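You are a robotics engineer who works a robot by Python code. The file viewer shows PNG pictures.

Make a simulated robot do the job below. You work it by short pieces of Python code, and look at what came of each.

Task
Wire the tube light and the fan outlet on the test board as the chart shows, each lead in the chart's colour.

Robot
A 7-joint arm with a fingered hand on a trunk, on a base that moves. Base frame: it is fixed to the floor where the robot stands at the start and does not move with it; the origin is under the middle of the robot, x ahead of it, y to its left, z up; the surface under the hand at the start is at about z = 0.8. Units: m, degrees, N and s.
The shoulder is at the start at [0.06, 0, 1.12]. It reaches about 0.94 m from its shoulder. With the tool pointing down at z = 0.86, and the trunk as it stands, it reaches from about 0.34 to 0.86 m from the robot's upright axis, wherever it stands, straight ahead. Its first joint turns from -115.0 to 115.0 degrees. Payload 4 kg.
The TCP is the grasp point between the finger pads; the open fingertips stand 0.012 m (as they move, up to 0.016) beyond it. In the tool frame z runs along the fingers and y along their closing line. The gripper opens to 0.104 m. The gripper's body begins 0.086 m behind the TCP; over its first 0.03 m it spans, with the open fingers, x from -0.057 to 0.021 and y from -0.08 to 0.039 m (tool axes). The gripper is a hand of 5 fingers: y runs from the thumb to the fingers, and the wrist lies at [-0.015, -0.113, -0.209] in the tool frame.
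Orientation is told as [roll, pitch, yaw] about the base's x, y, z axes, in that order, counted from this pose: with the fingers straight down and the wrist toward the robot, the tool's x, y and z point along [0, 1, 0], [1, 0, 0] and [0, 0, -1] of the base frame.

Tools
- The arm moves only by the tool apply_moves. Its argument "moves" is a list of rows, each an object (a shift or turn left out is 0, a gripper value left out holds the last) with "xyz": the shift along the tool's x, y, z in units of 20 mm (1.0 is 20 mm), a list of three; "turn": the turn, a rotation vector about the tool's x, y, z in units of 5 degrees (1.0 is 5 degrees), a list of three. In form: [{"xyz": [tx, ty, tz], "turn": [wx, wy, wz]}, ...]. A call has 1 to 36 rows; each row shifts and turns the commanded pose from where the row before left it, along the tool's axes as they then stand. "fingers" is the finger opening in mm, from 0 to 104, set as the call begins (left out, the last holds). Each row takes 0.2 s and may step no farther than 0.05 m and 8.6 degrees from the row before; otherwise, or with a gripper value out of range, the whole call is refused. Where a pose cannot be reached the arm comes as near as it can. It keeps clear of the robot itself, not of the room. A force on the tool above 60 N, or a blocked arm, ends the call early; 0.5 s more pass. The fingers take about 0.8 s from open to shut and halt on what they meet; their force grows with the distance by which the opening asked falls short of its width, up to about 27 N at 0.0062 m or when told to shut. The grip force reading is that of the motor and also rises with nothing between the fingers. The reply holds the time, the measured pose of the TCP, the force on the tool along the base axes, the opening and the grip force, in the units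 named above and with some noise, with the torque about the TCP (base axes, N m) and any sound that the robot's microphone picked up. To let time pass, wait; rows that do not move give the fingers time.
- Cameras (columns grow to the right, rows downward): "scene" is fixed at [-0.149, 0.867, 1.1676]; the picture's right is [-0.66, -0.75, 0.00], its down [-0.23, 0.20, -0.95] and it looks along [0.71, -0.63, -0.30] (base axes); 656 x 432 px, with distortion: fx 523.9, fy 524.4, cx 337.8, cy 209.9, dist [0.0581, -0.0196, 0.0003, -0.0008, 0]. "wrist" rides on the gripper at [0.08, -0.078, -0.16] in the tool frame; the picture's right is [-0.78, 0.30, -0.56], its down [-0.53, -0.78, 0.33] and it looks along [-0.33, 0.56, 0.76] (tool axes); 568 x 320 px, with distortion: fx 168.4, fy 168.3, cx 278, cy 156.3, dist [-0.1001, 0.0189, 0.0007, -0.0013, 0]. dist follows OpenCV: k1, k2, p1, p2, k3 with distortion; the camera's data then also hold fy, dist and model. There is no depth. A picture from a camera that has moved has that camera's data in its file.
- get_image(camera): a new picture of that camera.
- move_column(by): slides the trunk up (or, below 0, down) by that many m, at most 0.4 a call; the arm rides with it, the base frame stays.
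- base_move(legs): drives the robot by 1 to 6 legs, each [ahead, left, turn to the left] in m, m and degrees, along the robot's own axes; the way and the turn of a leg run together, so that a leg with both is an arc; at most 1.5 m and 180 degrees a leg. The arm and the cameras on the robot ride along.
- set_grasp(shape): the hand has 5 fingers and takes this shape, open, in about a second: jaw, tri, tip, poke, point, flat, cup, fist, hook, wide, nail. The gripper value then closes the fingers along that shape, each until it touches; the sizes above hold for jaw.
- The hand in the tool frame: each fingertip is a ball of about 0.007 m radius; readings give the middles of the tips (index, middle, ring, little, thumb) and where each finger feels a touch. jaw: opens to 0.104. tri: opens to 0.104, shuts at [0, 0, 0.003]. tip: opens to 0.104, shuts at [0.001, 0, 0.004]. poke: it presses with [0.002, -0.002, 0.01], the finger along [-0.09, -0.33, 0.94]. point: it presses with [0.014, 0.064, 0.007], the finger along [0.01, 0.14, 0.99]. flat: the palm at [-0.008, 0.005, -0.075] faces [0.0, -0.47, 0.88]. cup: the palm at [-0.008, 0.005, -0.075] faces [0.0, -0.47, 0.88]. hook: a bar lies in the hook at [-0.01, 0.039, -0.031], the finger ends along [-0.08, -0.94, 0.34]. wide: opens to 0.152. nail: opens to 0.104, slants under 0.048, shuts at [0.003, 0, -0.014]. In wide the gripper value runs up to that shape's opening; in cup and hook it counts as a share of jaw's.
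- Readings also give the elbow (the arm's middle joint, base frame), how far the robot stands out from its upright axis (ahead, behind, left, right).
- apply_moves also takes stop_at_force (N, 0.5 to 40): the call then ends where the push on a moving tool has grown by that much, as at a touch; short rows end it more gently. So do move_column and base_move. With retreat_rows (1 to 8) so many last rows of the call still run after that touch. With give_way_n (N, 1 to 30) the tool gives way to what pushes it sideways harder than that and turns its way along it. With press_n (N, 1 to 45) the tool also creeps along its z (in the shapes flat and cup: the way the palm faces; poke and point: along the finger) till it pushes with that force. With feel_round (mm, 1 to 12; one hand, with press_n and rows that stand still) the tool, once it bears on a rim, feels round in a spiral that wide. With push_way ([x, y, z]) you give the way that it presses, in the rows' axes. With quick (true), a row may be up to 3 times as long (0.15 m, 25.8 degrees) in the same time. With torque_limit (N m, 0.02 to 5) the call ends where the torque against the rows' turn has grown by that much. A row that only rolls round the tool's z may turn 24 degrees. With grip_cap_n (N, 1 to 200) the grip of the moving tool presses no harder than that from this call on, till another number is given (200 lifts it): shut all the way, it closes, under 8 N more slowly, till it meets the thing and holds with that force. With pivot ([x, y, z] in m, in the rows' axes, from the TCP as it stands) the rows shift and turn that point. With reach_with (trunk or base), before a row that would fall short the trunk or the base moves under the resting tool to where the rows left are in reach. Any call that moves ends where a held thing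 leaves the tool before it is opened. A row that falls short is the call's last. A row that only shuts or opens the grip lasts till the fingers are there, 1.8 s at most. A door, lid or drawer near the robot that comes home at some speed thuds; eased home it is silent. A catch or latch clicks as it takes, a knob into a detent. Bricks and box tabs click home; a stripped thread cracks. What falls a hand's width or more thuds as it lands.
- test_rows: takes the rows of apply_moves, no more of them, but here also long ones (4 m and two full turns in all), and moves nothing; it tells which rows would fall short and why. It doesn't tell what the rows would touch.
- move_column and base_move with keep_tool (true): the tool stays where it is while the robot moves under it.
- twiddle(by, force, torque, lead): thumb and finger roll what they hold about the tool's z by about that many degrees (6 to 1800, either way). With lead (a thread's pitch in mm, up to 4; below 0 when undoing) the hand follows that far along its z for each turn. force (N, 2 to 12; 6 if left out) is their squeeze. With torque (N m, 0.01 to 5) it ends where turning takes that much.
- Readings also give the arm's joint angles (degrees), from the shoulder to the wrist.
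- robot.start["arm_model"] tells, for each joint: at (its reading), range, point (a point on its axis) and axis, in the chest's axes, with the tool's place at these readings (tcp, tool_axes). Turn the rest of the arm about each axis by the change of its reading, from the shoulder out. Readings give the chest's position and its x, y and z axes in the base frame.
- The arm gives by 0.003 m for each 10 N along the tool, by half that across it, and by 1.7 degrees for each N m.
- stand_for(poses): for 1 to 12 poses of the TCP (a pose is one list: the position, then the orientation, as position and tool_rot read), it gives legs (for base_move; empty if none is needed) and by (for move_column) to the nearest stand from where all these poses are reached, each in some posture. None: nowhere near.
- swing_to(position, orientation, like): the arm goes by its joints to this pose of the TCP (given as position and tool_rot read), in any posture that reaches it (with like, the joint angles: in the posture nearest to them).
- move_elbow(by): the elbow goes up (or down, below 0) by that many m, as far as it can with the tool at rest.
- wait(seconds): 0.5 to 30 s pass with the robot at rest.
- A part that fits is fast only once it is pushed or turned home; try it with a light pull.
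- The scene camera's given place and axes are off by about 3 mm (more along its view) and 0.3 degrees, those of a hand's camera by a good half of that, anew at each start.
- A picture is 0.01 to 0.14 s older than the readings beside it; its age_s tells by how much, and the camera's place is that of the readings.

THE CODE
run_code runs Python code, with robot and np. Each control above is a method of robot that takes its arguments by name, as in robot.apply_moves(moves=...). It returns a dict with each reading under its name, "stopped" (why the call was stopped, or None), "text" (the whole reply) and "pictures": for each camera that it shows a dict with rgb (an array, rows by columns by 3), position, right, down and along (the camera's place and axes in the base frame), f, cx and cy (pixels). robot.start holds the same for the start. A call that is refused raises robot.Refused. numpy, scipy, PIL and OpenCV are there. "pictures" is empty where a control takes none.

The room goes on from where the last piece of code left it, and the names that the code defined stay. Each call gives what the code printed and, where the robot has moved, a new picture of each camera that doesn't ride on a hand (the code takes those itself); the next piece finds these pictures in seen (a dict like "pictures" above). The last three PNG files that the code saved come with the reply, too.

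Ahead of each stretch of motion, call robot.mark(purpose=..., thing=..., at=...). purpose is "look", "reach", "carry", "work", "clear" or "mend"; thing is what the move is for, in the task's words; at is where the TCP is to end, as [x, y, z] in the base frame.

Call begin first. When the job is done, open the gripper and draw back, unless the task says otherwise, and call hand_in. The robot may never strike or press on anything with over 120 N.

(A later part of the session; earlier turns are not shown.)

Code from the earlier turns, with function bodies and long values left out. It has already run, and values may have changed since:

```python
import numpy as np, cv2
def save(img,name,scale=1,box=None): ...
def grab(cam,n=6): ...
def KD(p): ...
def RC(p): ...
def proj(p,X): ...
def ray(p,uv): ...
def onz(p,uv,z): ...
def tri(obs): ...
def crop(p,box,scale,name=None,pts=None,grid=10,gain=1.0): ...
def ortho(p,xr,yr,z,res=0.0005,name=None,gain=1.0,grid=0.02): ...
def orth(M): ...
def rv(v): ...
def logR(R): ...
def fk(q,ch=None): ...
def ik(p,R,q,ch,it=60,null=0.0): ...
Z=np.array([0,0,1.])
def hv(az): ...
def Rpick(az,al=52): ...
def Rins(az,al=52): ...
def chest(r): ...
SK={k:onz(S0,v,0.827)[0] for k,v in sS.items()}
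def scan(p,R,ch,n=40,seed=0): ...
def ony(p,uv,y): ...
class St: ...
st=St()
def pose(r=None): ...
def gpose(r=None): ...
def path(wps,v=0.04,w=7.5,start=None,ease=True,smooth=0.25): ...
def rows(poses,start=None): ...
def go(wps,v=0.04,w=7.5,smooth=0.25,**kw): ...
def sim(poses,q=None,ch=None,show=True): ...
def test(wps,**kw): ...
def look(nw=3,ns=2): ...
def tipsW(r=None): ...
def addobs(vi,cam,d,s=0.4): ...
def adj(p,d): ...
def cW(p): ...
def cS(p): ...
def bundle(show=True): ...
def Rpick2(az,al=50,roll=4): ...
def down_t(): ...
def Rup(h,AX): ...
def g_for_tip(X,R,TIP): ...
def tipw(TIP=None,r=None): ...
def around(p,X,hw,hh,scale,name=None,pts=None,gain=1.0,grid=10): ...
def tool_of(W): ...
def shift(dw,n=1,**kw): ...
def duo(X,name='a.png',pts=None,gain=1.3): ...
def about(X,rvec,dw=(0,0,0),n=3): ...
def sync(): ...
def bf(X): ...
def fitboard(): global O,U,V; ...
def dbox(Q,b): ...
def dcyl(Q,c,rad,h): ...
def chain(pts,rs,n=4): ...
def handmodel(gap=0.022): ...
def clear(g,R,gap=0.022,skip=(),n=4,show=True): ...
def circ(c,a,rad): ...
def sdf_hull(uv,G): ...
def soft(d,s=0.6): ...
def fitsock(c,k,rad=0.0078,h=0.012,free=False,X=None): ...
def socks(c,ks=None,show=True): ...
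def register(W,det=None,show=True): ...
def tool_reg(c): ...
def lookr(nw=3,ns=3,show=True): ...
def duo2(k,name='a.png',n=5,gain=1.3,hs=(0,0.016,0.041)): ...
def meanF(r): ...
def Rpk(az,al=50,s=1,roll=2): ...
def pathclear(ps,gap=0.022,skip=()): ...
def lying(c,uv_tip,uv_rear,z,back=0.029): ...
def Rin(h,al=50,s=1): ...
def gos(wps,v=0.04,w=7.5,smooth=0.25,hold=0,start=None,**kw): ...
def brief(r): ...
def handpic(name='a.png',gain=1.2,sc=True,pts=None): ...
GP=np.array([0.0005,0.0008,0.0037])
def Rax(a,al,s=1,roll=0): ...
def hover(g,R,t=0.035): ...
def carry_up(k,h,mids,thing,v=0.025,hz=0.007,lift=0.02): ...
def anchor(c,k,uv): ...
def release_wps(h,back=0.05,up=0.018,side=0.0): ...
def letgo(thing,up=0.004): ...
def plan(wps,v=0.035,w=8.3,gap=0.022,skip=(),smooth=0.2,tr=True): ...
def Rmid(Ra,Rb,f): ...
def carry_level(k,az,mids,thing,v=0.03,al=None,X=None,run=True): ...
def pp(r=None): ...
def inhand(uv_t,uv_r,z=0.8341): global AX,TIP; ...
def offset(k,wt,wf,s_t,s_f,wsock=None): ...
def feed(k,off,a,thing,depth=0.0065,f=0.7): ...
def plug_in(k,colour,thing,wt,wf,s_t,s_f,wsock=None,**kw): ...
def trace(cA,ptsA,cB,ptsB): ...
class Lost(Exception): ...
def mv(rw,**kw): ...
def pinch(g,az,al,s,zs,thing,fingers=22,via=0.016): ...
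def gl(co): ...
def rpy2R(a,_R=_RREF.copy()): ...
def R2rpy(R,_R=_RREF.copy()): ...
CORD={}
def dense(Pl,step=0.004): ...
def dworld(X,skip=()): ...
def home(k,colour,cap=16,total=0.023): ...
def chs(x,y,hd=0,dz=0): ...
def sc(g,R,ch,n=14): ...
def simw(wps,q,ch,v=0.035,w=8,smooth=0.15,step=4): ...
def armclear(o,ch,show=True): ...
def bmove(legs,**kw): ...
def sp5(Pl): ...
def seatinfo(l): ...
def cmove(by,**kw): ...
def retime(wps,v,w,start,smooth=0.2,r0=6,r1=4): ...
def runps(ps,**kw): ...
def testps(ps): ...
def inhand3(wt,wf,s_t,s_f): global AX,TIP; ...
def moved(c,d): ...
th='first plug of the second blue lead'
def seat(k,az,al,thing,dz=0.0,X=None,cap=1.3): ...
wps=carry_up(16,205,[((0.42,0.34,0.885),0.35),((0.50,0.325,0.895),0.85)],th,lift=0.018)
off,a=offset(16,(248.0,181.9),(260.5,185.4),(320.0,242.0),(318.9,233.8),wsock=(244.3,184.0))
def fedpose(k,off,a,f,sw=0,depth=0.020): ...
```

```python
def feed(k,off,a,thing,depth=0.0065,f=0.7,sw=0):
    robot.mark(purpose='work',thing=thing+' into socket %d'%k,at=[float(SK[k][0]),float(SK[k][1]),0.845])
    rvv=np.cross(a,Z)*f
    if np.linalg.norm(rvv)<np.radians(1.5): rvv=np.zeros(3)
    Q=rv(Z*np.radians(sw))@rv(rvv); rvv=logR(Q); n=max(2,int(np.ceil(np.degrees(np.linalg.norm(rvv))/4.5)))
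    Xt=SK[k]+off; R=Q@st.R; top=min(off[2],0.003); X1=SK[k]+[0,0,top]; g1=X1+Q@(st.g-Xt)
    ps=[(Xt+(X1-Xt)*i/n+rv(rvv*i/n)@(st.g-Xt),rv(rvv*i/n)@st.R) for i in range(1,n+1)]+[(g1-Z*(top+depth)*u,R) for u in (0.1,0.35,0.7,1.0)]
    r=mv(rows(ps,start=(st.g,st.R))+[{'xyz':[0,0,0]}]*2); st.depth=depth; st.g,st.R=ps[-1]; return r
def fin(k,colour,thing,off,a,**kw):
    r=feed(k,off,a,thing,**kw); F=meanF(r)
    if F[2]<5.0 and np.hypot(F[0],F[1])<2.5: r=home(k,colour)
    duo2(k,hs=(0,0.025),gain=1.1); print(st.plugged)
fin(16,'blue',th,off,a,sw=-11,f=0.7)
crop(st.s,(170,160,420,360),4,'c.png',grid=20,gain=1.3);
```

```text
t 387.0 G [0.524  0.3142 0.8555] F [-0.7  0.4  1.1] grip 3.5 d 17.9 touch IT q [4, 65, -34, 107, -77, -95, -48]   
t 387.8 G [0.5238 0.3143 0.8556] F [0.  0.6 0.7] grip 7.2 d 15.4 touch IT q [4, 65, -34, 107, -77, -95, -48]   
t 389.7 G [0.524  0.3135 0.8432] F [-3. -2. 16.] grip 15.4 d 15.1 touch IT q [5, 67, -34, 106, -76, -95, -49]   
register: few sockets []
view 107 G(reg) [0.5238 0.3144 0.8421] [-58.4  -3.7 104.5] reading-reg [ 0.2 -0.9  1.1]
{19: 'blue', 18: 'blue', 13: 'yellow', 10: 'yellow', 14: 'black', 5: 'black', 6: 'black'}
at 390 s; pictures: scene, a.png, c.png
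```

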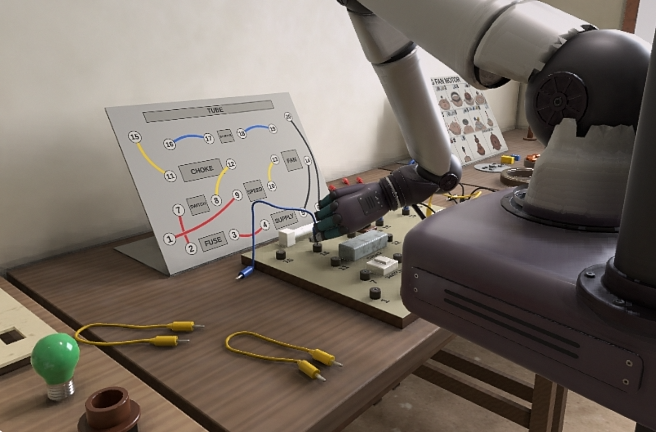

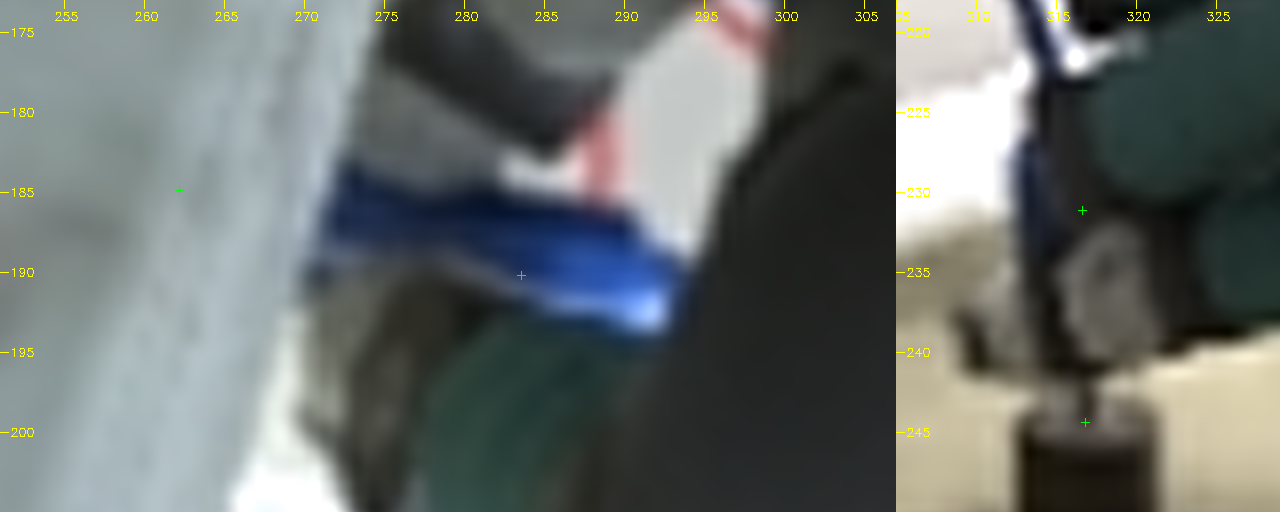

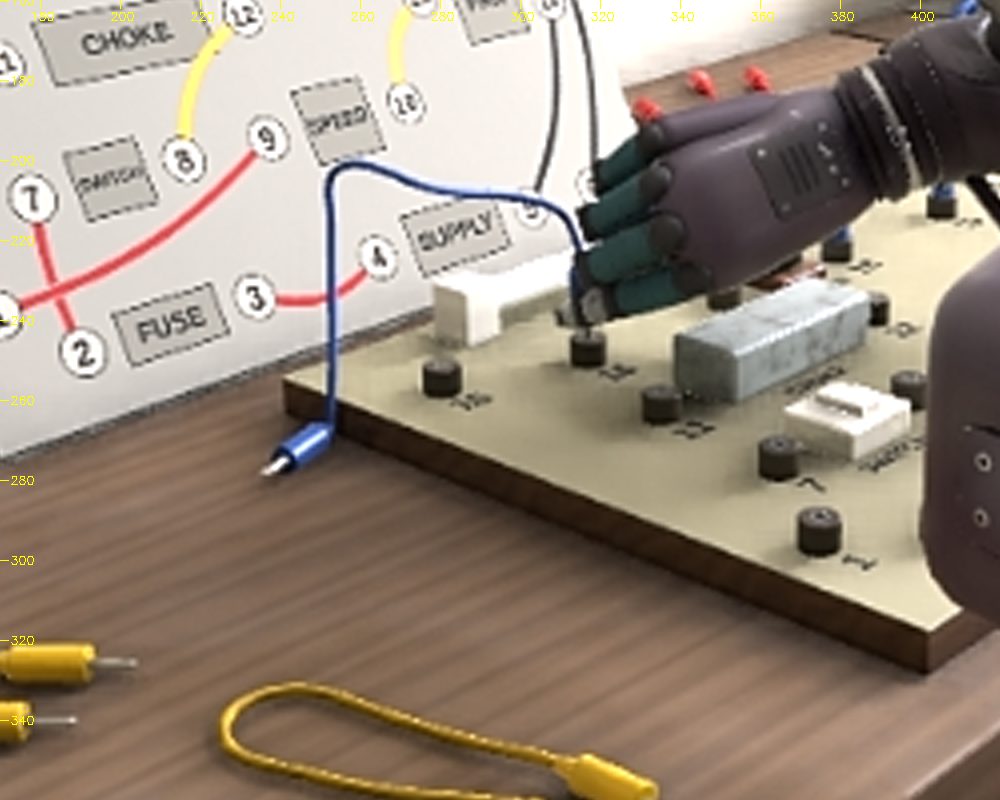

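```python
tgt=SK[16]+[0,0,0.026]
robot.mark(purpose='mend',thing=th+', new hold higher up',at=[float(x) for x in tgt])
Rn=rv(hv(196)*np.radians(-4))@Rin(196,52,1); print(Rn[2,1]*22)
g_,R_=st.g-[0,0,0.004],st.R   # the commanded pose lies below the loaded one
st.g=g_
gos([(g_+[0,0,0.006],R_),(tgt,Rn)],v=0.006,w=4,smooth=0.02,fingers=20)
duo2(16,hs=(0,0.025),gain=1.2)
```

```text
1.5346424223707569
t 391.1 G [0.5208 0.312  0.8548] F [0.4 0.1 0.1] grip 0.1 d 35.7  q [2, 64, -37, 105, -82, -93, -41]   
register: few sockets []
view 108 G(reg) [0.5207 0.3127 0.8529] [-51.3  -4.  106.1] reading-reg [ 0.1 -0.7  1.8]
at 391 s; pictures: scene, a.png
```

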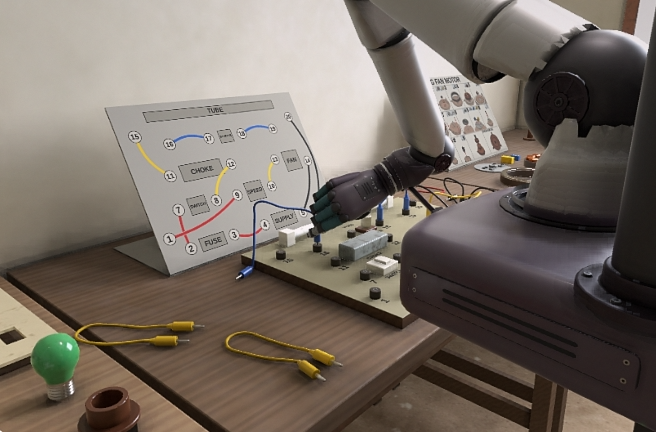

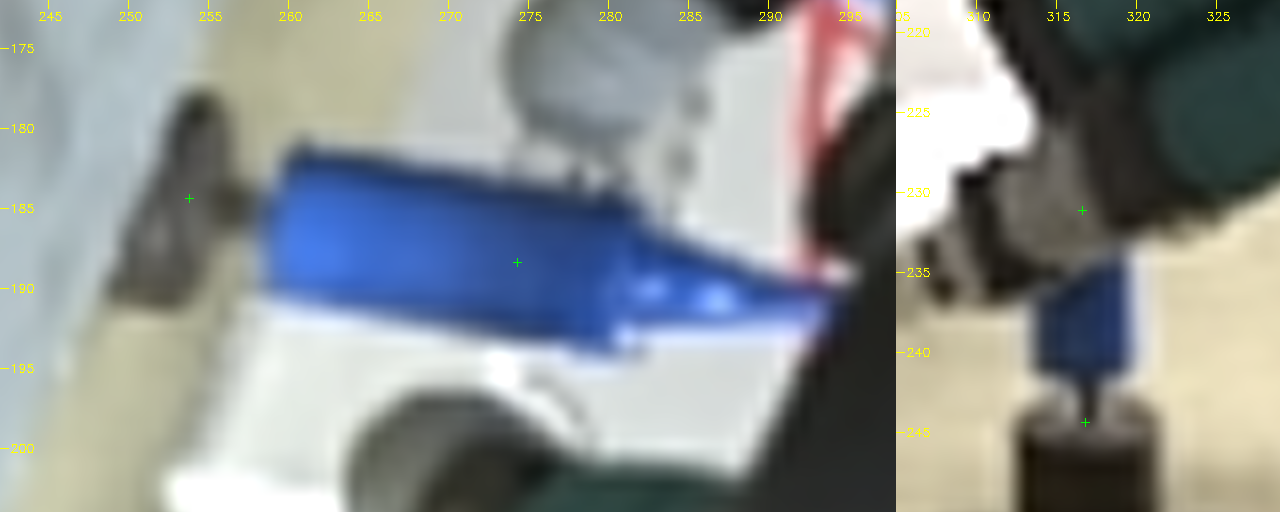

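```python
def repush(k,colour,thing,d=0.0155):
    r=mv([{'xyz':[0,0,0]}]*1,fingers=0,grip_cap_n=16)
    robot.mark(purpose='work',thing=thing+' into socket %d'%k,at=[float(SK[k][0]),float(SK[k][1]),0.846])
    r=mv(shift([0,0,-d],6)+[{'xyz':[0,0,0]}]*2)
    if 'snap' in r['text']: st.plugged[k]=colour
    duo2(k,hs=(0,0.025),gain=1.1,n=3); print(st.plugged)
repush(16,'blue',th,0.0145)
crop(st.s,(220,180,340,300),8,'c.png',grid=10,gain=1.5);
```

```text
t 392.8 G [0.5206 0.3121 0.8545] F [-0.1 -0.   0.1] grip 15.4 d 19.4 touch IT q [2, 64, -37, 105, -82, -93, -41]   
t 394.5 G [0.5198 0.3125 0.8431] F [-1.  -2.  14.3] grip 16.1 d 19.6 touch IT q [3, 66, -36, 104, -81, -93, -42] heard: snap  
register: few sockets []
view 109 G(reg) [0.5204 0.315  0.8432] [-51.7  -4.1 106. ] reading-reg [-0.6 -2.5 -0.1]
{19: 'blue', 18: 'blue', 13: 'yellow', 10: 'yellow', 14: 'black', 5: 'black', 6: 'black', 16: 'blue'}
at 395 s; pictures: scene, a.png, c.png
```

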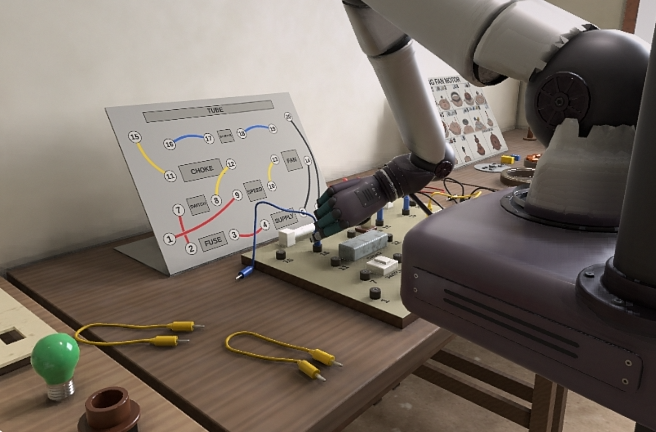

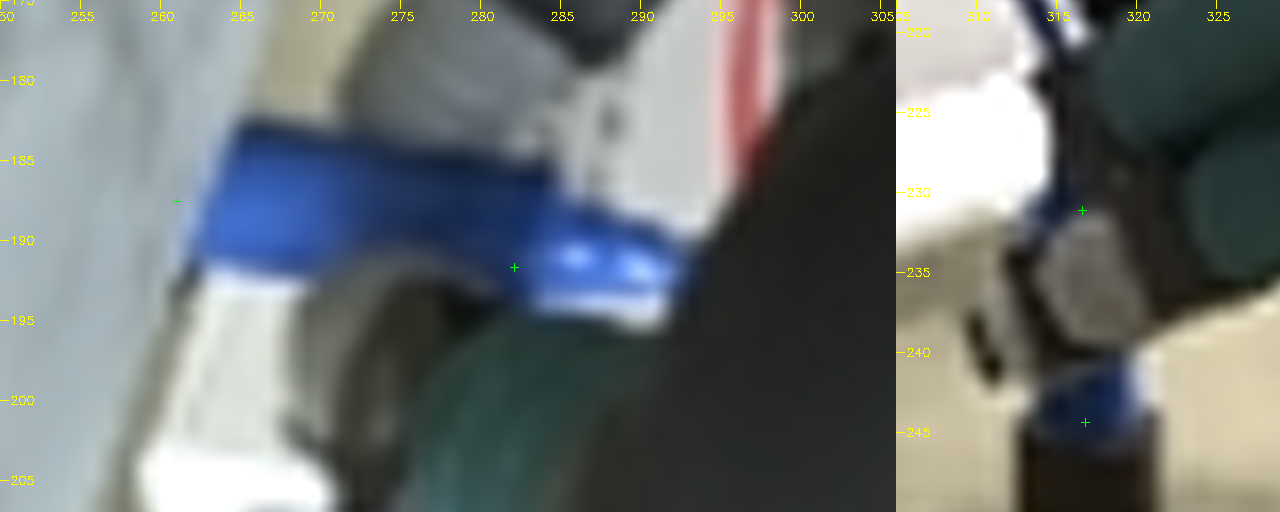

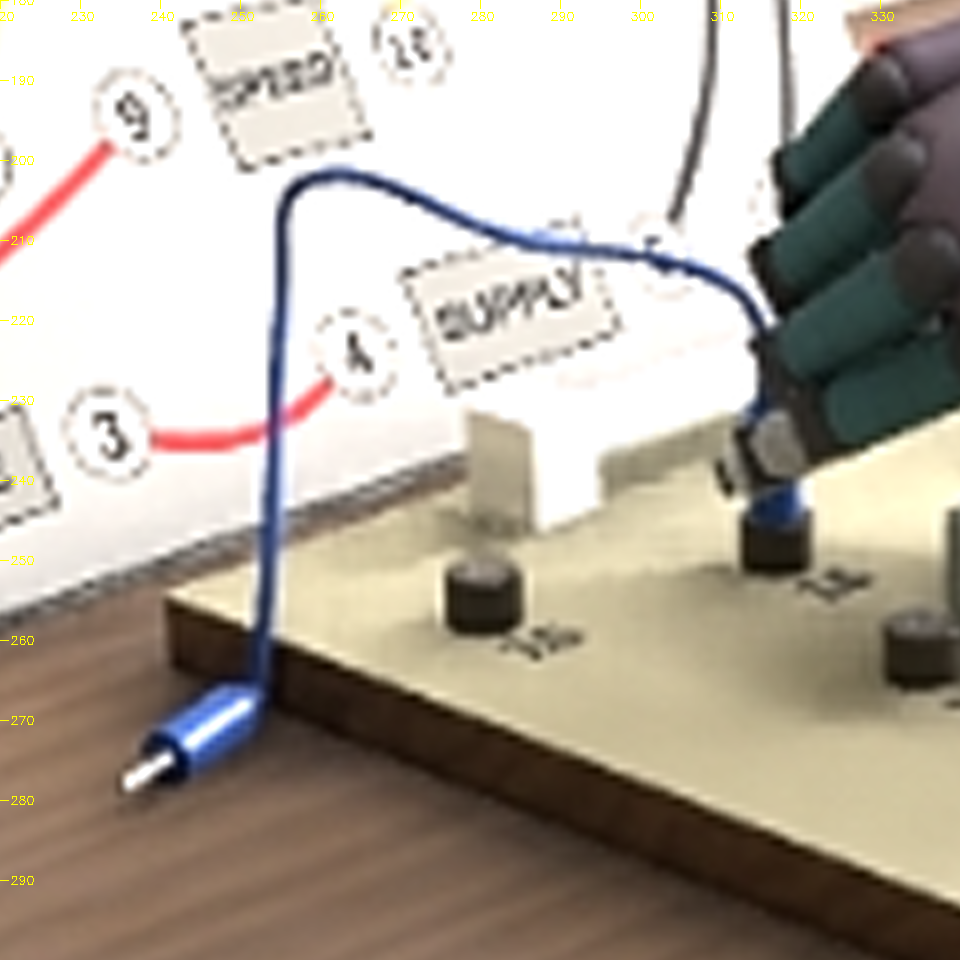

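```python
Xt=onz(st.s,[(235.6,278.6)],0.801)[0]; print('tip',Xt)
d=ray(st.s,(250.3,268.2))[0]; ts=np.linspace(0.6,1.0,4001); Pp=st.s['position']+ts[:,None]*d; L=np.linalg.norm(Pp-Xt,axis=1)
for j in np.where(np.diff(np.sign(L-0.041))!=0)[0]:
    v=(Xt-Pp[j])/0.041; print('rear',Pp[j],'az',np.degrees(np.arctan2(v[1],v[0]))%360,'slope',np.degrees(np.arcsin(v[2])))
v106=st.views[106]['c']
crop(v106,(245,135,305,195),14,'a.png',grid=10,gain=1.3,pts=proj(v106,[Xt]));
print(trace(v106,[(264,166.5),(272,171),(290,181)],st.s,[(253,266),(254,240),(255.5,206),(262,201.5),(275,206.5)]))
```

```text
tip [0.5451 0.4647 0.801 ]
rear [0.5146 0.4548 0.8266] az 17.884922499209523 slope -38.5758220914182
rear [0.5603 0.4267 0.8032] az 111.83860538853942 slope -3.0154275737591085
[[0.5618 0.4187 0.8218 0.0003]
 [0.5659 0.4142 0.8386 0.0001]
 [0.5745 0.4047 0.8745 0.0006]]
at 395 s; pictures: a.png
```

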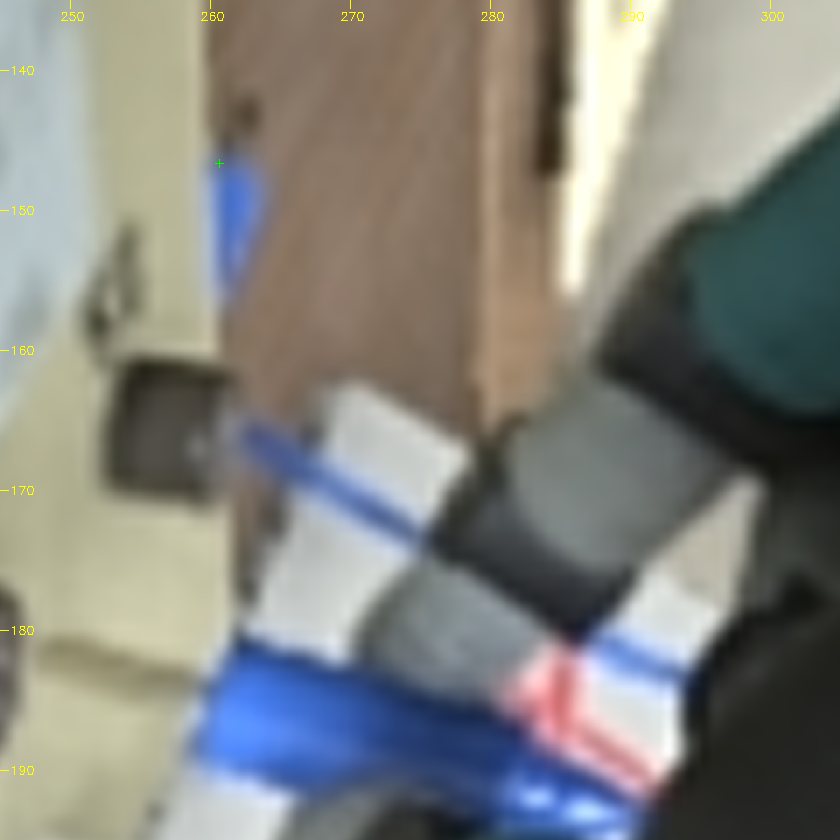

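```python
g,az=lying(st.s,(235.6,278.6),(250.3,268.2),0.8055,back=0.0305)
cs=st.s; Pc=[]
for uv,y in (((253,266),0.425),((254,240),0.412),((255.5,206),0.398),((262,201.5),0.388),((280,208),0.362),((303,212.5),0.33),((313,218),0.316)):
    d=ray(cs,uv)[0]; Pc.append(cs['position']+d*(y-cs['position'][1])/d[1])
Pc=np.array(Pc); print(np.round(Pc,3),np.linalg.norm(np.diff(Pc,axis=0),axis=1).sum())
CORD['b16']=dense(np.vstack([Pc,SK[16]+[0,0,0.035]]))
for al_ in (78,100,110,120):
    print(al_,end=' '); clear(np.r_[g[:2],0.8075],Rpk(az,al_,1),0.022,skip=('table',))
for az_ in (130,150,170,190):
    print(1,az_,end=' '); clear(SK[1]+[0,0,0.006],Rpk(az_,52,1),0.012,skip=('s1','board','b16'),n=2)
    print(7,az_,end=' '); clear(SK[7]+[0,0,0.006],Rpk(az_,52,1),0.012,skip=('s7','board','b16'),n=2)
RB=Rpk(az,112,1); gh=hover(np.r_[g[:2],0.8083],RB)
ga,Ra=st.g.copy(),st.R.copy()
wps=[(ga+hv(196)*0.018+[0,0,0.012],Ra),(ga+hv(185)*0.045+[0,0,0.032],Rmid(Ra,RB,0.1)),(np.array([0.475,0.40,0.872]),Rmid(Ra,RB,0.55)),(np.array([0.51,0.455,0.85]),Rmid(Ra,RB,0.92)),(gh,RB)]
ps=plan(wps,v=0.03,skip=('s16','p16'),smooth=0.12); print(gh)
```

```text
az 115.6 len 44.4 pinch [0.5505 0.4406 0.8055]
[[0.554 0.425 0.809]
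 [0.568 0.412 0.848]
 [0.58  0.398 0.903]
 [0.575 0.388 0.911]
 [0.559 0.362 0.897]
 [0.536 0.33  0.888]
 [0.526 0.316 0.877]] 0.20928522824636375
78 [(-12.6, 'palm', 'b16'), (-6.8, 'curl', 'b16'), (5.9, 'thumb', 'board'), (11.6, 'tips', 'b16')]
100 [(-3.6, 'curl', 'b16'), (9.4, 'palm', 'b16'), (11.4, 'thumb', 'board'), (11.7, 'tips', 'b16')]
110 [(6.6, 'curl', 'b16'), (11.8, 'tips', 'b16'), (13.6, 'thumb', 'board'), (26.0, 'palm', 'b16')]
120 [(11.9, 'tips', 'b16'), (15.7, 'thumb', 'board'), (16.9, 'curl', 'b16'), (27.6, 'thumb', 'b16')]
1 130 [(9.0, 'curl', 's7'), (12.7, 'curl', 'switch')]
7 130 [(-7.0, 'curl', 'choke'), (5.5, 'thumb', 'switch')]
1 150 [(9.9, 'curl', 's7'), (17.4, 'tips', 's2')]
7 150 [(-3.6, 'curl', 'choke'), (4.5, 'tips', 'switch')]
1 170 [(19.1, 'curl', 's7'), (19.2, 'tips', 's2')]
7 170 [(2.6, 'tips', 'switch'), (5.4, 'thumb', 'switch')]
1 190 [(22.8, 'tips', 's2'), (30.2, 'thumb', 's7')]
7 190 [(2.3, 'tips', 'switch'), (5.5, 'thumb', 'switch')]
sim n 12 end [-36.  48. -22. 116.   5. -18. -12.   0.] min [-36.  42. -35. 107. -83. -91. -43.   0.] max [  4.  63. -21. 134.   5. -18. -12.   0.]
path clearance [(13.6, 'tips', 'b16', 0), (18.5, 'tips', 'choke', 1), (21.5, 'tips', 'choke', 2)]
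every row is in reach
[0.5303 0.4577 0.8312]
at 395 s; pictures: scene
```

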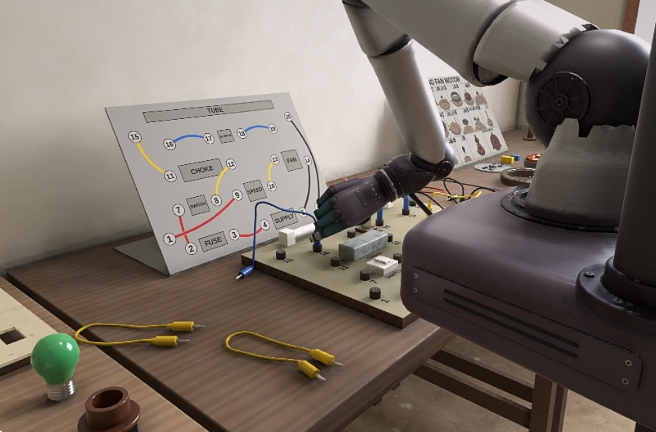

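```python
RB=Rpk(az,114,1); gh=hover(np.r_[g[:2],0.8083],RB)
wa=[(ga+hv(196)*0.018+[0,0,0.012],Ra),(ga+hv(185)*0.045+[0,0,0.036],Rmid(Ra,RB,0.1))]
q=sim(path(wa,v=0.03,w=8,start=(st.g,st.R)),show=False)[-1,:7]
for dz in np.linspace(0,0.16,8): q,e=ik(wa[-1][0]-wa[-1][1]@GP,wa[-1][1],q,chs(0,0.366,0,dz),it=14,null=0.05)
ch=chs(0,0.366,0,0.16)
wb=[wa[-1],(np.array([0.475,0.40,0.872]),Rmid(Ra,RB,0.55)),(np.array([0.51,0.455,0.85]),Rmid(Ra,RB,0.92)),(gh,RB),(np.r_[g[:2],0.808],RB),(np.r_[g[:2],0.84]+[-0.01,0.01,0],RB),(np.array([0.43,0.44,0.86]),Rpk(145,114,1)),(SK[1]+[0,0,0.02],Rpk(170,114,1)),(SK[1]+[0,0,0.006],Rpk(170,114,1)),(SK[1]+[0,0,0.006],Rpk(170,52,1)),(np.array([0.40,0.29,0.89]),Rpk(172,100,1)),(SK[17]+[0,0,0.04],Rin(172,52,1))]
o=simw(wb,q,ch,smooth=0.02,step=3)
```

```text
[16, 78, -17, 106, -73, -78, -54, 0]
[11, 74, -4, 117, -45, -68, -54, 0]
[3, 72, 8, 117, -9, -57, -53, 0]
[-6, 74, 12, 104, 26, -43, -56, 0]
[-2, 71, 12, 111, 13, -44, -55, 0]
[8, 71, 8, 125, -19, -52, -57, 0]
[20, 74, -5, 128, -55, -56, -62, 0]
[20, 71, -3, 119, -83, -38, -22, 0]
[9, 74, -12, 103, -114, -51, 29, 0]
[4, 79, -19, 93, -120, -66, 43, 0]
[10, 67, -18, 105, -110, -54, 16, 0]
[21, 63, -12, 111, -94, -49, -17, 0]
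[31, 71, -6, 103, -79, -56, -46, 0]
[35, 77, -4, 96, -76, -62, -56, 0]
at 395 s; pictures: none, as the robot has not moved
```

```python
letgo('second blue lead, plug in 16')
gos(wa,v=0.025,w=8,smooth=0.1)
th='second plug of the second blue lead'
robot.mark(purpose='reach',thing=th,at=[float(x) for x in gh])
cmove(0.16,keep_tool=True)
lookr(2,2)
ps=plan(wb[1:4],v=0.03,smooth=0.12)
runps(ps)
lookr(3,3); handpic('a.png',gain=1.3)
crop(st.c,(0,0,568,320),2.2,'b.png',grid=50,gain=1.15);
```

```text
t 395.3 G [0.5191 0.3132 0.843 ] F [ 0.6 -0.5  0.1] grip 0.1 d 34.9  q [3, 65, -36, 105, -81, -92, -42]   
t 396.6 G [0.4766 0.3083 0.8783] F [ 0.3 -0.6 -0.9] grip 0.0 d 37.1  q [1, 58, -40, 117, -80, -92, -40]   
t 399.4 G [0.4752 0.3089 0.878 ] F [-0.2 -0.2 -0.6] grip 0.0 d 37.1  q [7, 83, -29, 103, -69, -90, -51]   
[0.0012, 0.3653, 1.2811] None
reg n 4 rot [-0.01  0.03 -0.05] mm [-1.  -1.5 -1.2] med res 0.28
view 110 G(reg) [0.4747 0.3084 0.8758] [-48.6  -5.2  97.9] reading-reg [0.5 0.4 2.1]
sim n 11 end [-15.  73.   4. 103.  25. -39. -45.   0.] min [-15.  71. -26. 103. -67. -87. -51.   0.] max [  7.  82.   4. 120.  25. -39. -43.   0.]
path clearance [(22.4, 'tips', 'choke', 0), (23.1, 'tips', 'choke', 1), (32.7, 'tips', 'choke', 2)]
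every row is in reach
t 403.1 G [0.532  0.4574 0.8333] F [0.9 0.2 0.1] grip 0.1 d 37.1  q [-17, 72, 1, 103, 24, -38, -42]   
register: few sockets [15]
reg n 1 rot [-0.07 -0.05  0.03] mm [-0.6  0.6 -0.2] med res 0.12
view 111 G(reg) [0.5323 0.4584 0.8311] [-24.    2.1  25.6] reading-reg [-0.4 -1.   2.2]
at 403 s; pictures: scene, a.png, b.png
```

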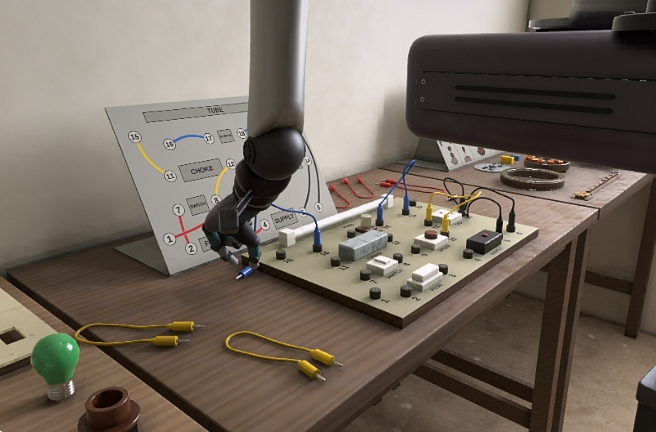

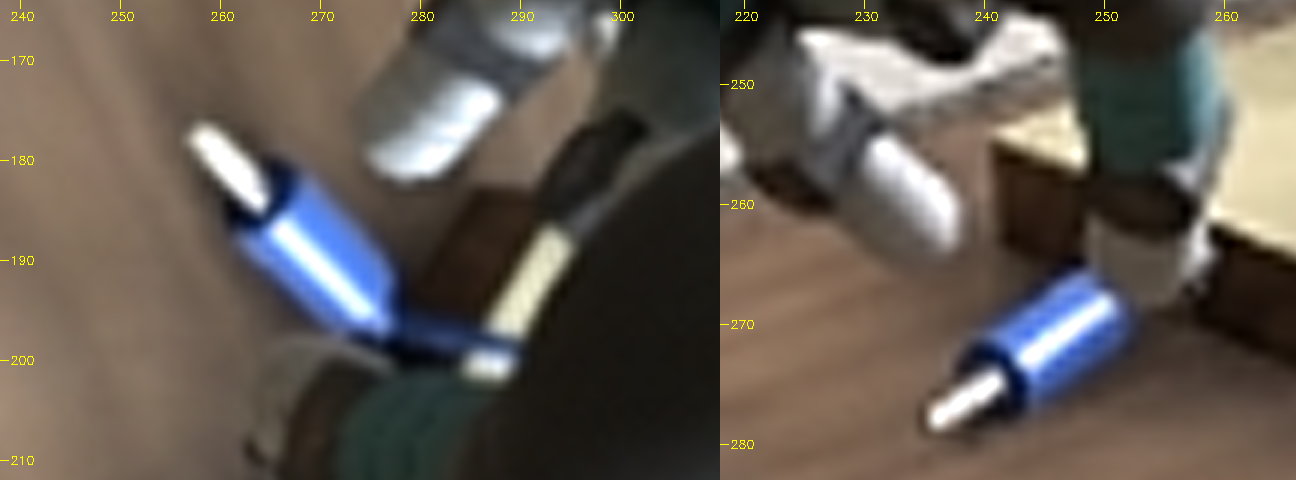

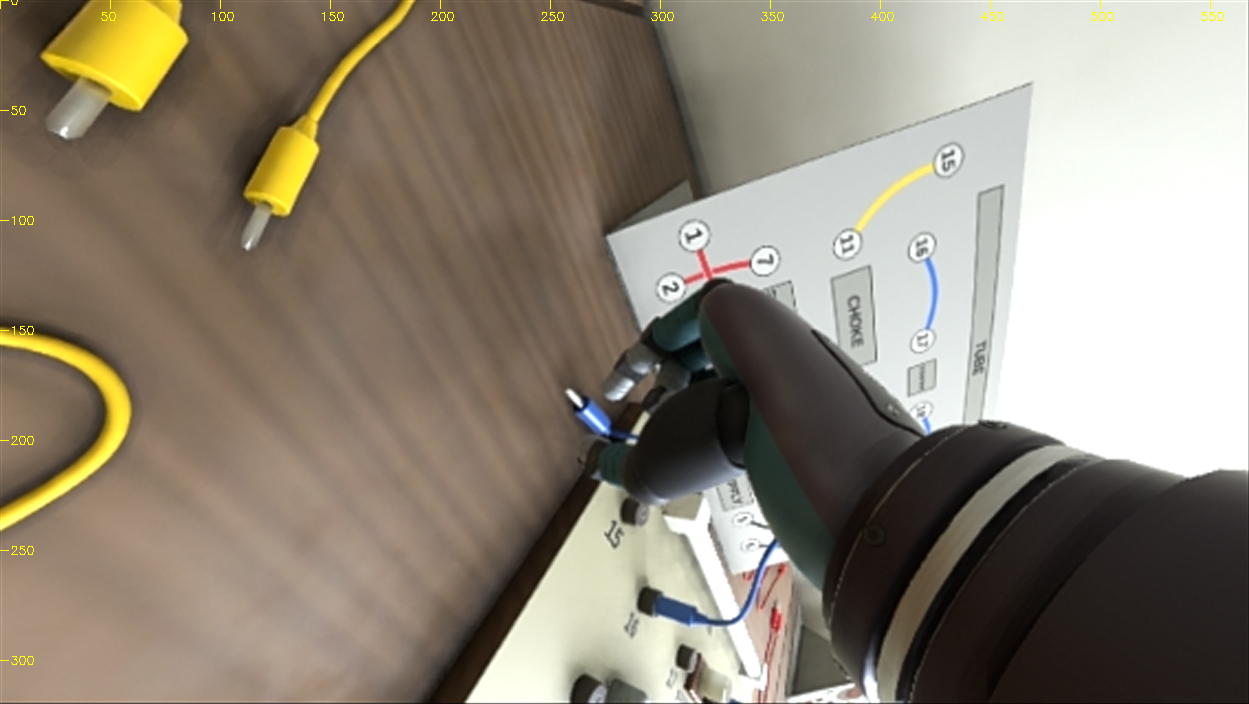

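```python
g,az=lying(st.c,(257.8,176.9),(275.3,195.0),0.8055,back=0.029)
print(tri([(st.c,(257.8,176.9)),(st.s,(235.5,278.3))]),tri([(st.c,(264.5,184.0)),(st.s,(241.0,274.8))]))
clear(np.r_[g[:2],0.8075],Rpk(az,114,1),0.022,skip=('table',))
r=pinch(g,az,114,1,0.7996,th); seatinfo(r)
lookr(3,3); handpic('a.png',gain=1.3)
```

```text
az 114.1 len 44.9 pinch [0.5513 0.4409 0.8055]
(array([0.5393, 0.4685, 0.8047]), [array([0.02, 0.2 ]), array([-0.16,  0.03])]) (array([0.5468, 0.4533, 0.8037]), [array([-0.  , -0.02]), array([ 0.02, -0.  ])])
[(10.6, 'curl', 'b16'), (11.6, 'tips', 'b16'), (15.4, 'thumb', 'board'), (26.5, 'thumb', 'b16')]
t 404.2 G [0.5515 0.4401 0.8104] F [-0.6  0.3  0.7] grip 0.0 d 37.1 touch I q [-15, 76, 0, 98, 23, -36, -42]   
t 406.2 G [0.5513 0.4396 0.8104] F [0.5 0.1 1.5] grip 2.8 d 22.7 touch IT q [-14, 76, 0, 98, 23, -36, -42]   
406.2 touch dz [np.float64(-2.7), np.float64(-3.3)] d 22.7 gap 0.0068 F 1.48 grip 2.8 Gz 0.8104
register: few sockets [15]
reg n 1 rot [-0.   -0.01  0.01] mm [-0.2  0.   0. ] med res 0.03
view 112 G(reg) [0.5515 0.4408 0.8079] [-24.    2.2  24.4] reading-reg [-0.2 -1.2  2.5]
at 406 s; pictures: scene, a.png
```

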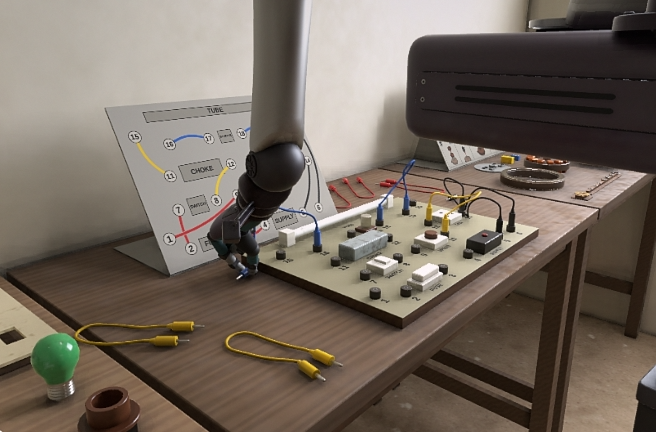

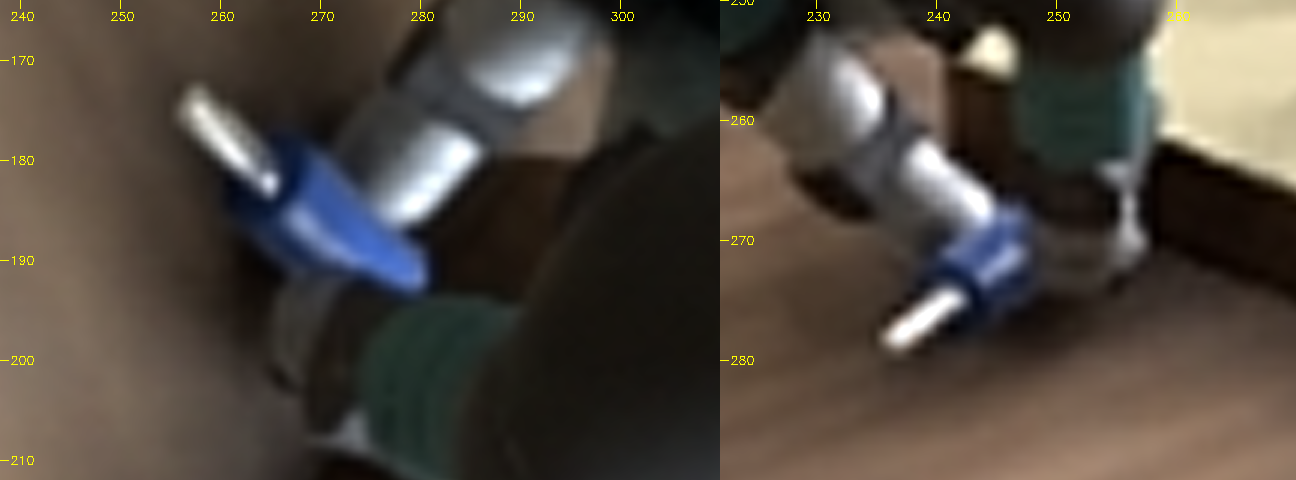

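```python
CORD.pop('b16')
mids=[((0.505,0.452,0.852),124),((0.41,0.425,0.858),150)]
carry_level(1,168,mids,th,v=0.025)
lookr(3,3); handpic('a.png',gain=1.3); seatinfo(st.r)
crop(st.s,(220,160,440,340),5,'c.png',grid=20,gain=1.4);
```

```text
sim n 13 end [  7.  78. -15. 129. -53. -68. -54.   0.] min [-14.  69. -15.  99. -53. -68. -54.   0.] max [  7.  78.   3. 130.  23. -36. -41.   0.]
path clearance [(10.6, 'tips', 's1', 11), (20.7, 'tips', 's1', 10), (24.4, 'tips', 's1', 9)]
t 407.4 G [0.5515 0.4419 0.8219] F [-0.2 -0.5  0.4] grip 2.7 d 22.3 touch IT q [-15, 74, 0, 99, 23, -36, -42]   
t 410.4 G [0.3296 0.3659 0.8504] F [-0.5  0.3  0.2] grip 3.7 d 12.2  q [6, 77, -15, 130, -51, -69, -53]  stopped in row 12: the held thing left the tool; the commanded pose is now the measured one 
Traceback (most recent call last):
  File "code173", line 3, in <module>
    carry_level(1,168,mids,th,v=0.025)
    ~~~~~~~~~~~^^^^^^^^^^^^^^^^^^^^^^^
  File "code63", line 8, in carry_level
    gos(wps[:1],v=0.006); gos(wps[1:],v=v,w=8,smooth=0.12)
                          ~~~^^^^^^^^^^^^^^^^^^^^^^^^^^^^^
  File "code45", line 6, in gos
    r=mv(rw[i:i+36],**kw)
  File "code85", line 7, in mv
    st.g,st.R=gpose(); raise Lost(r['stopped'])
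                       ^^^^^^^^^^^^^^^^^^^^^^^^
Lost: stopped in row 12: the held thing left the tool; the commanded pose is now the measured one
at 411 s; pictures: scene
```

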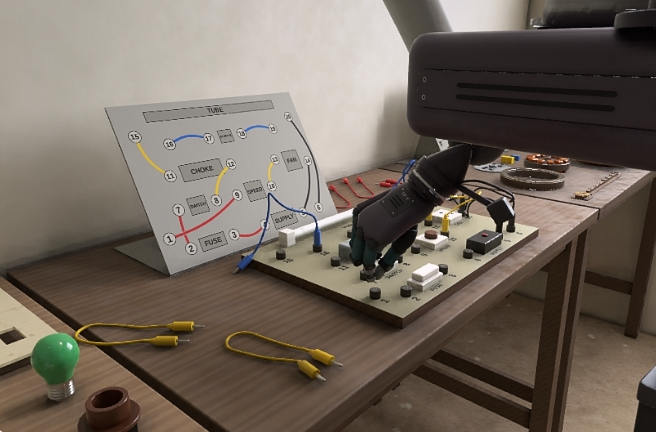

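```python
lookr(4,5)
crop(st.c,(0,0,568,320),2.2,'b.png',grid=50,gain=1.15)
crop(st.s,(220,180,340,300),8,'c.png',grid=10,gain=1.4);
```

```text
reg n 5 rot [-0.08 -0.04 -0.  ] mm [-0.7  0.5 -1.1] med res 0.07
view 113 G(reg) [0.3289 0.3663 0.8496] [-24.2   1.7  76.9] reading-reg [ 0.7 -0.4  0.8]
at 411 s; pictures: b.png, c.png
```

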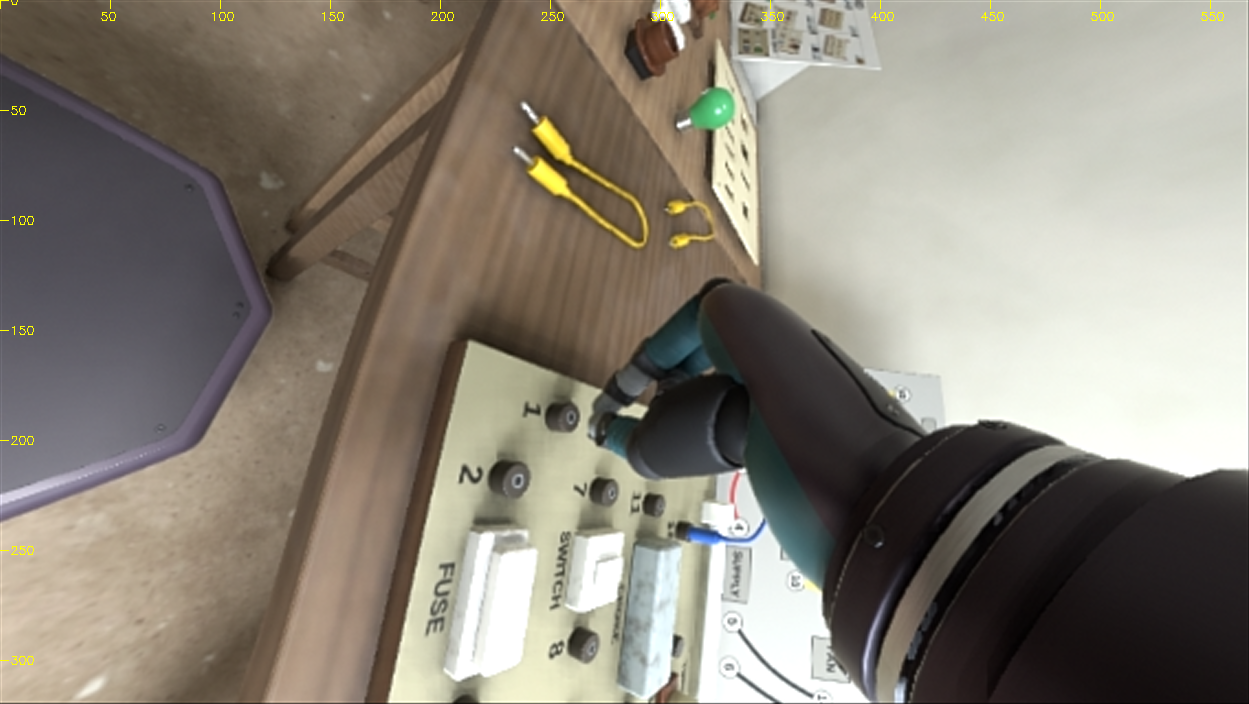

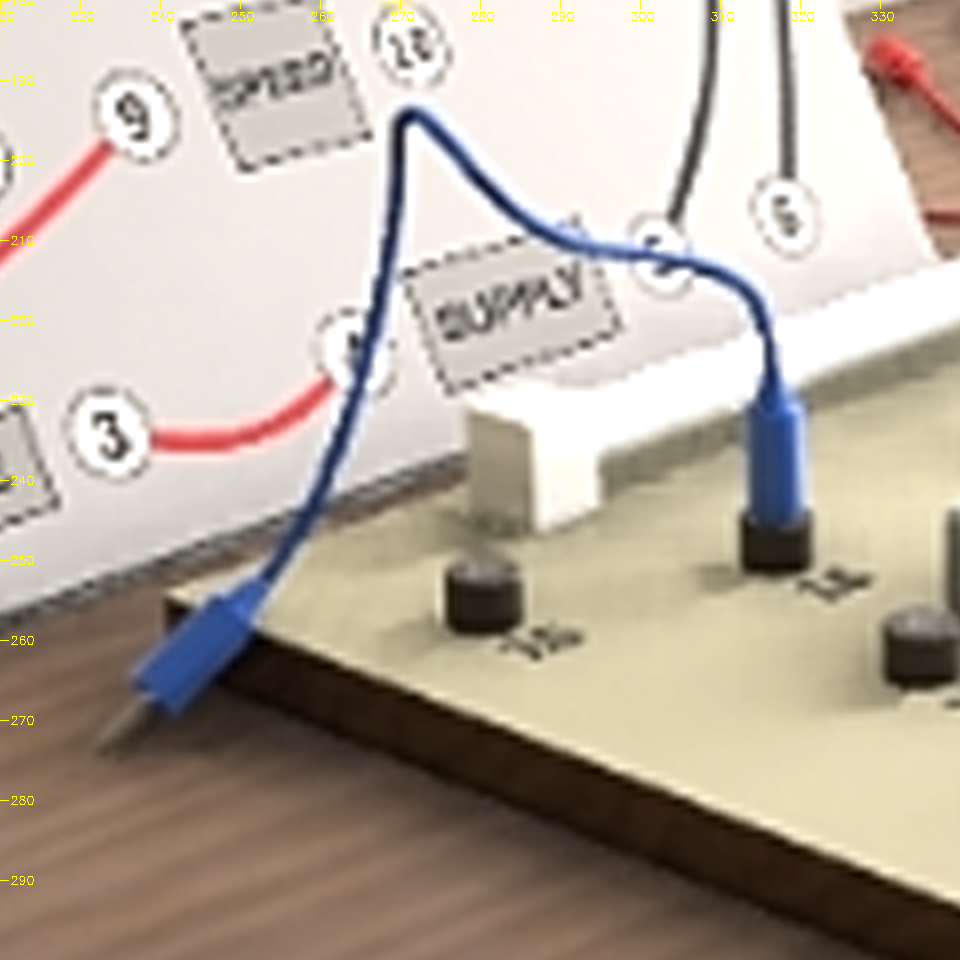

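```python
Xt=onz(st.s,[(232.2,273.8)],0.8003)[0]; print('tip',Xt)
d=ray(st.s,(249.3,257.2))[0]; Pp=st.s['position']+ts[:,None]*d; L=np.linalg.norm(Pp-Xt,axis=1)
print(L.min())
for j in list(np.where(np.diff(np.sign(L-0.041))!=0)[0])+[L.argmin()]:
    v=(Xt-Pp[j])/L[j]; print('rear',Pp[j],'az',np.degrees(np.arctan2(v[1],v[0]))%360,'slope',np.degrees(np.arcsin(v[2])))
print(trace(st.c,np.array([(725,541),(748,537),(764,522)])/2.2,st.s,[(316.5,227),(315.5,220),(312,215),(303,212.5),(292,210.5),(283,205),(272,194)]))
```

```text
tip [0.5666 0.4582 0.8003]
0.03897501108058846
rear [0.5494 0.4343 0.8288] az 54.40780969848362 slope -44.03832258682413
rear [0.5695 0.4219 0.8191] az 94.63846748083083 slope -27.32168595867771
rear [0.5595 0.4281 0.8239] az 76.80806830177411 slope -37.35284408087592
[[0.5227 0.3112 0.8597 0.0008]
 [0.5206 0.3181 0.8789 0.    ]
 [0.5289 0.3323 0.8891 0.    ]]
at 411 s; pictures: none, as the robot has not moved
```

```python
def ax3(az,sl): return hv(az)*np.cos(np.radians(sl))-Z*np.sin(np.radians(sl))
a0=ax3(80,35); RB=Rax(a0,68); gp=Xt-a0*0.030; gh=hover(gp,RB,0.042)
CORD['b16']=dense([Xt-a0*0.051,(0.556,0.40,0.85),(0.56,0.375,0.915),(0.55,0.35,0.895),(0.529,0.332,0.889),(0.521,0.316,0.878),SK[16]+[0,0,0.035]])
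wps=[(np.array([0.35,0.385,0.865]),Rmid(st.R,RB,0.1)),(np.array([0.47,0.45,0.865]),Rmid(st.R,RB,0.7)),(gh,RB)]
ps=plan(wps,v=0.033,smooth=0.12); print(gh)
robot.mark(purpose='mend',thing=th+', pick it up again',at=[float(x) for x in gh])
runps(ps,fingers=22)
lookr(4,4); handpic('a.png',gain=1.3)
crop(st.c,(200,120,360,300),5,'b.png',grid=20,gain=1.15);
```

```text
sim n 12 end [-12.  71.  10.  96.  62. -38. -47.   0.] min [-12.  68. -12.  96. -47. -68. -52.   0.] max [  5.  76.  12. 131.  62. -38. -37.   0.]
path clearance [(21.8, 'tips', 's1', 0), (32.6, 'tips', 's1', 1), (35.5, 'tips', 'b16', 10)]
every row is in reach
[0.5529 0.4605 0.8487]
t 414.1 G [0.5527 0.4603 0.851 ] F [-0.3  0.3  0.1] grip 0.1 d 37.2  q [-13, 70, 9, 97, 62, -38, -46]   
register: few sockets []
view 114 G(reg) [0.5525 0.4591 0.8494] [-12.7   0.2 -10.2] reading-reg [0.2 1.2 1.6]
at 414 s; pictures: scene, a.png, b.png
```

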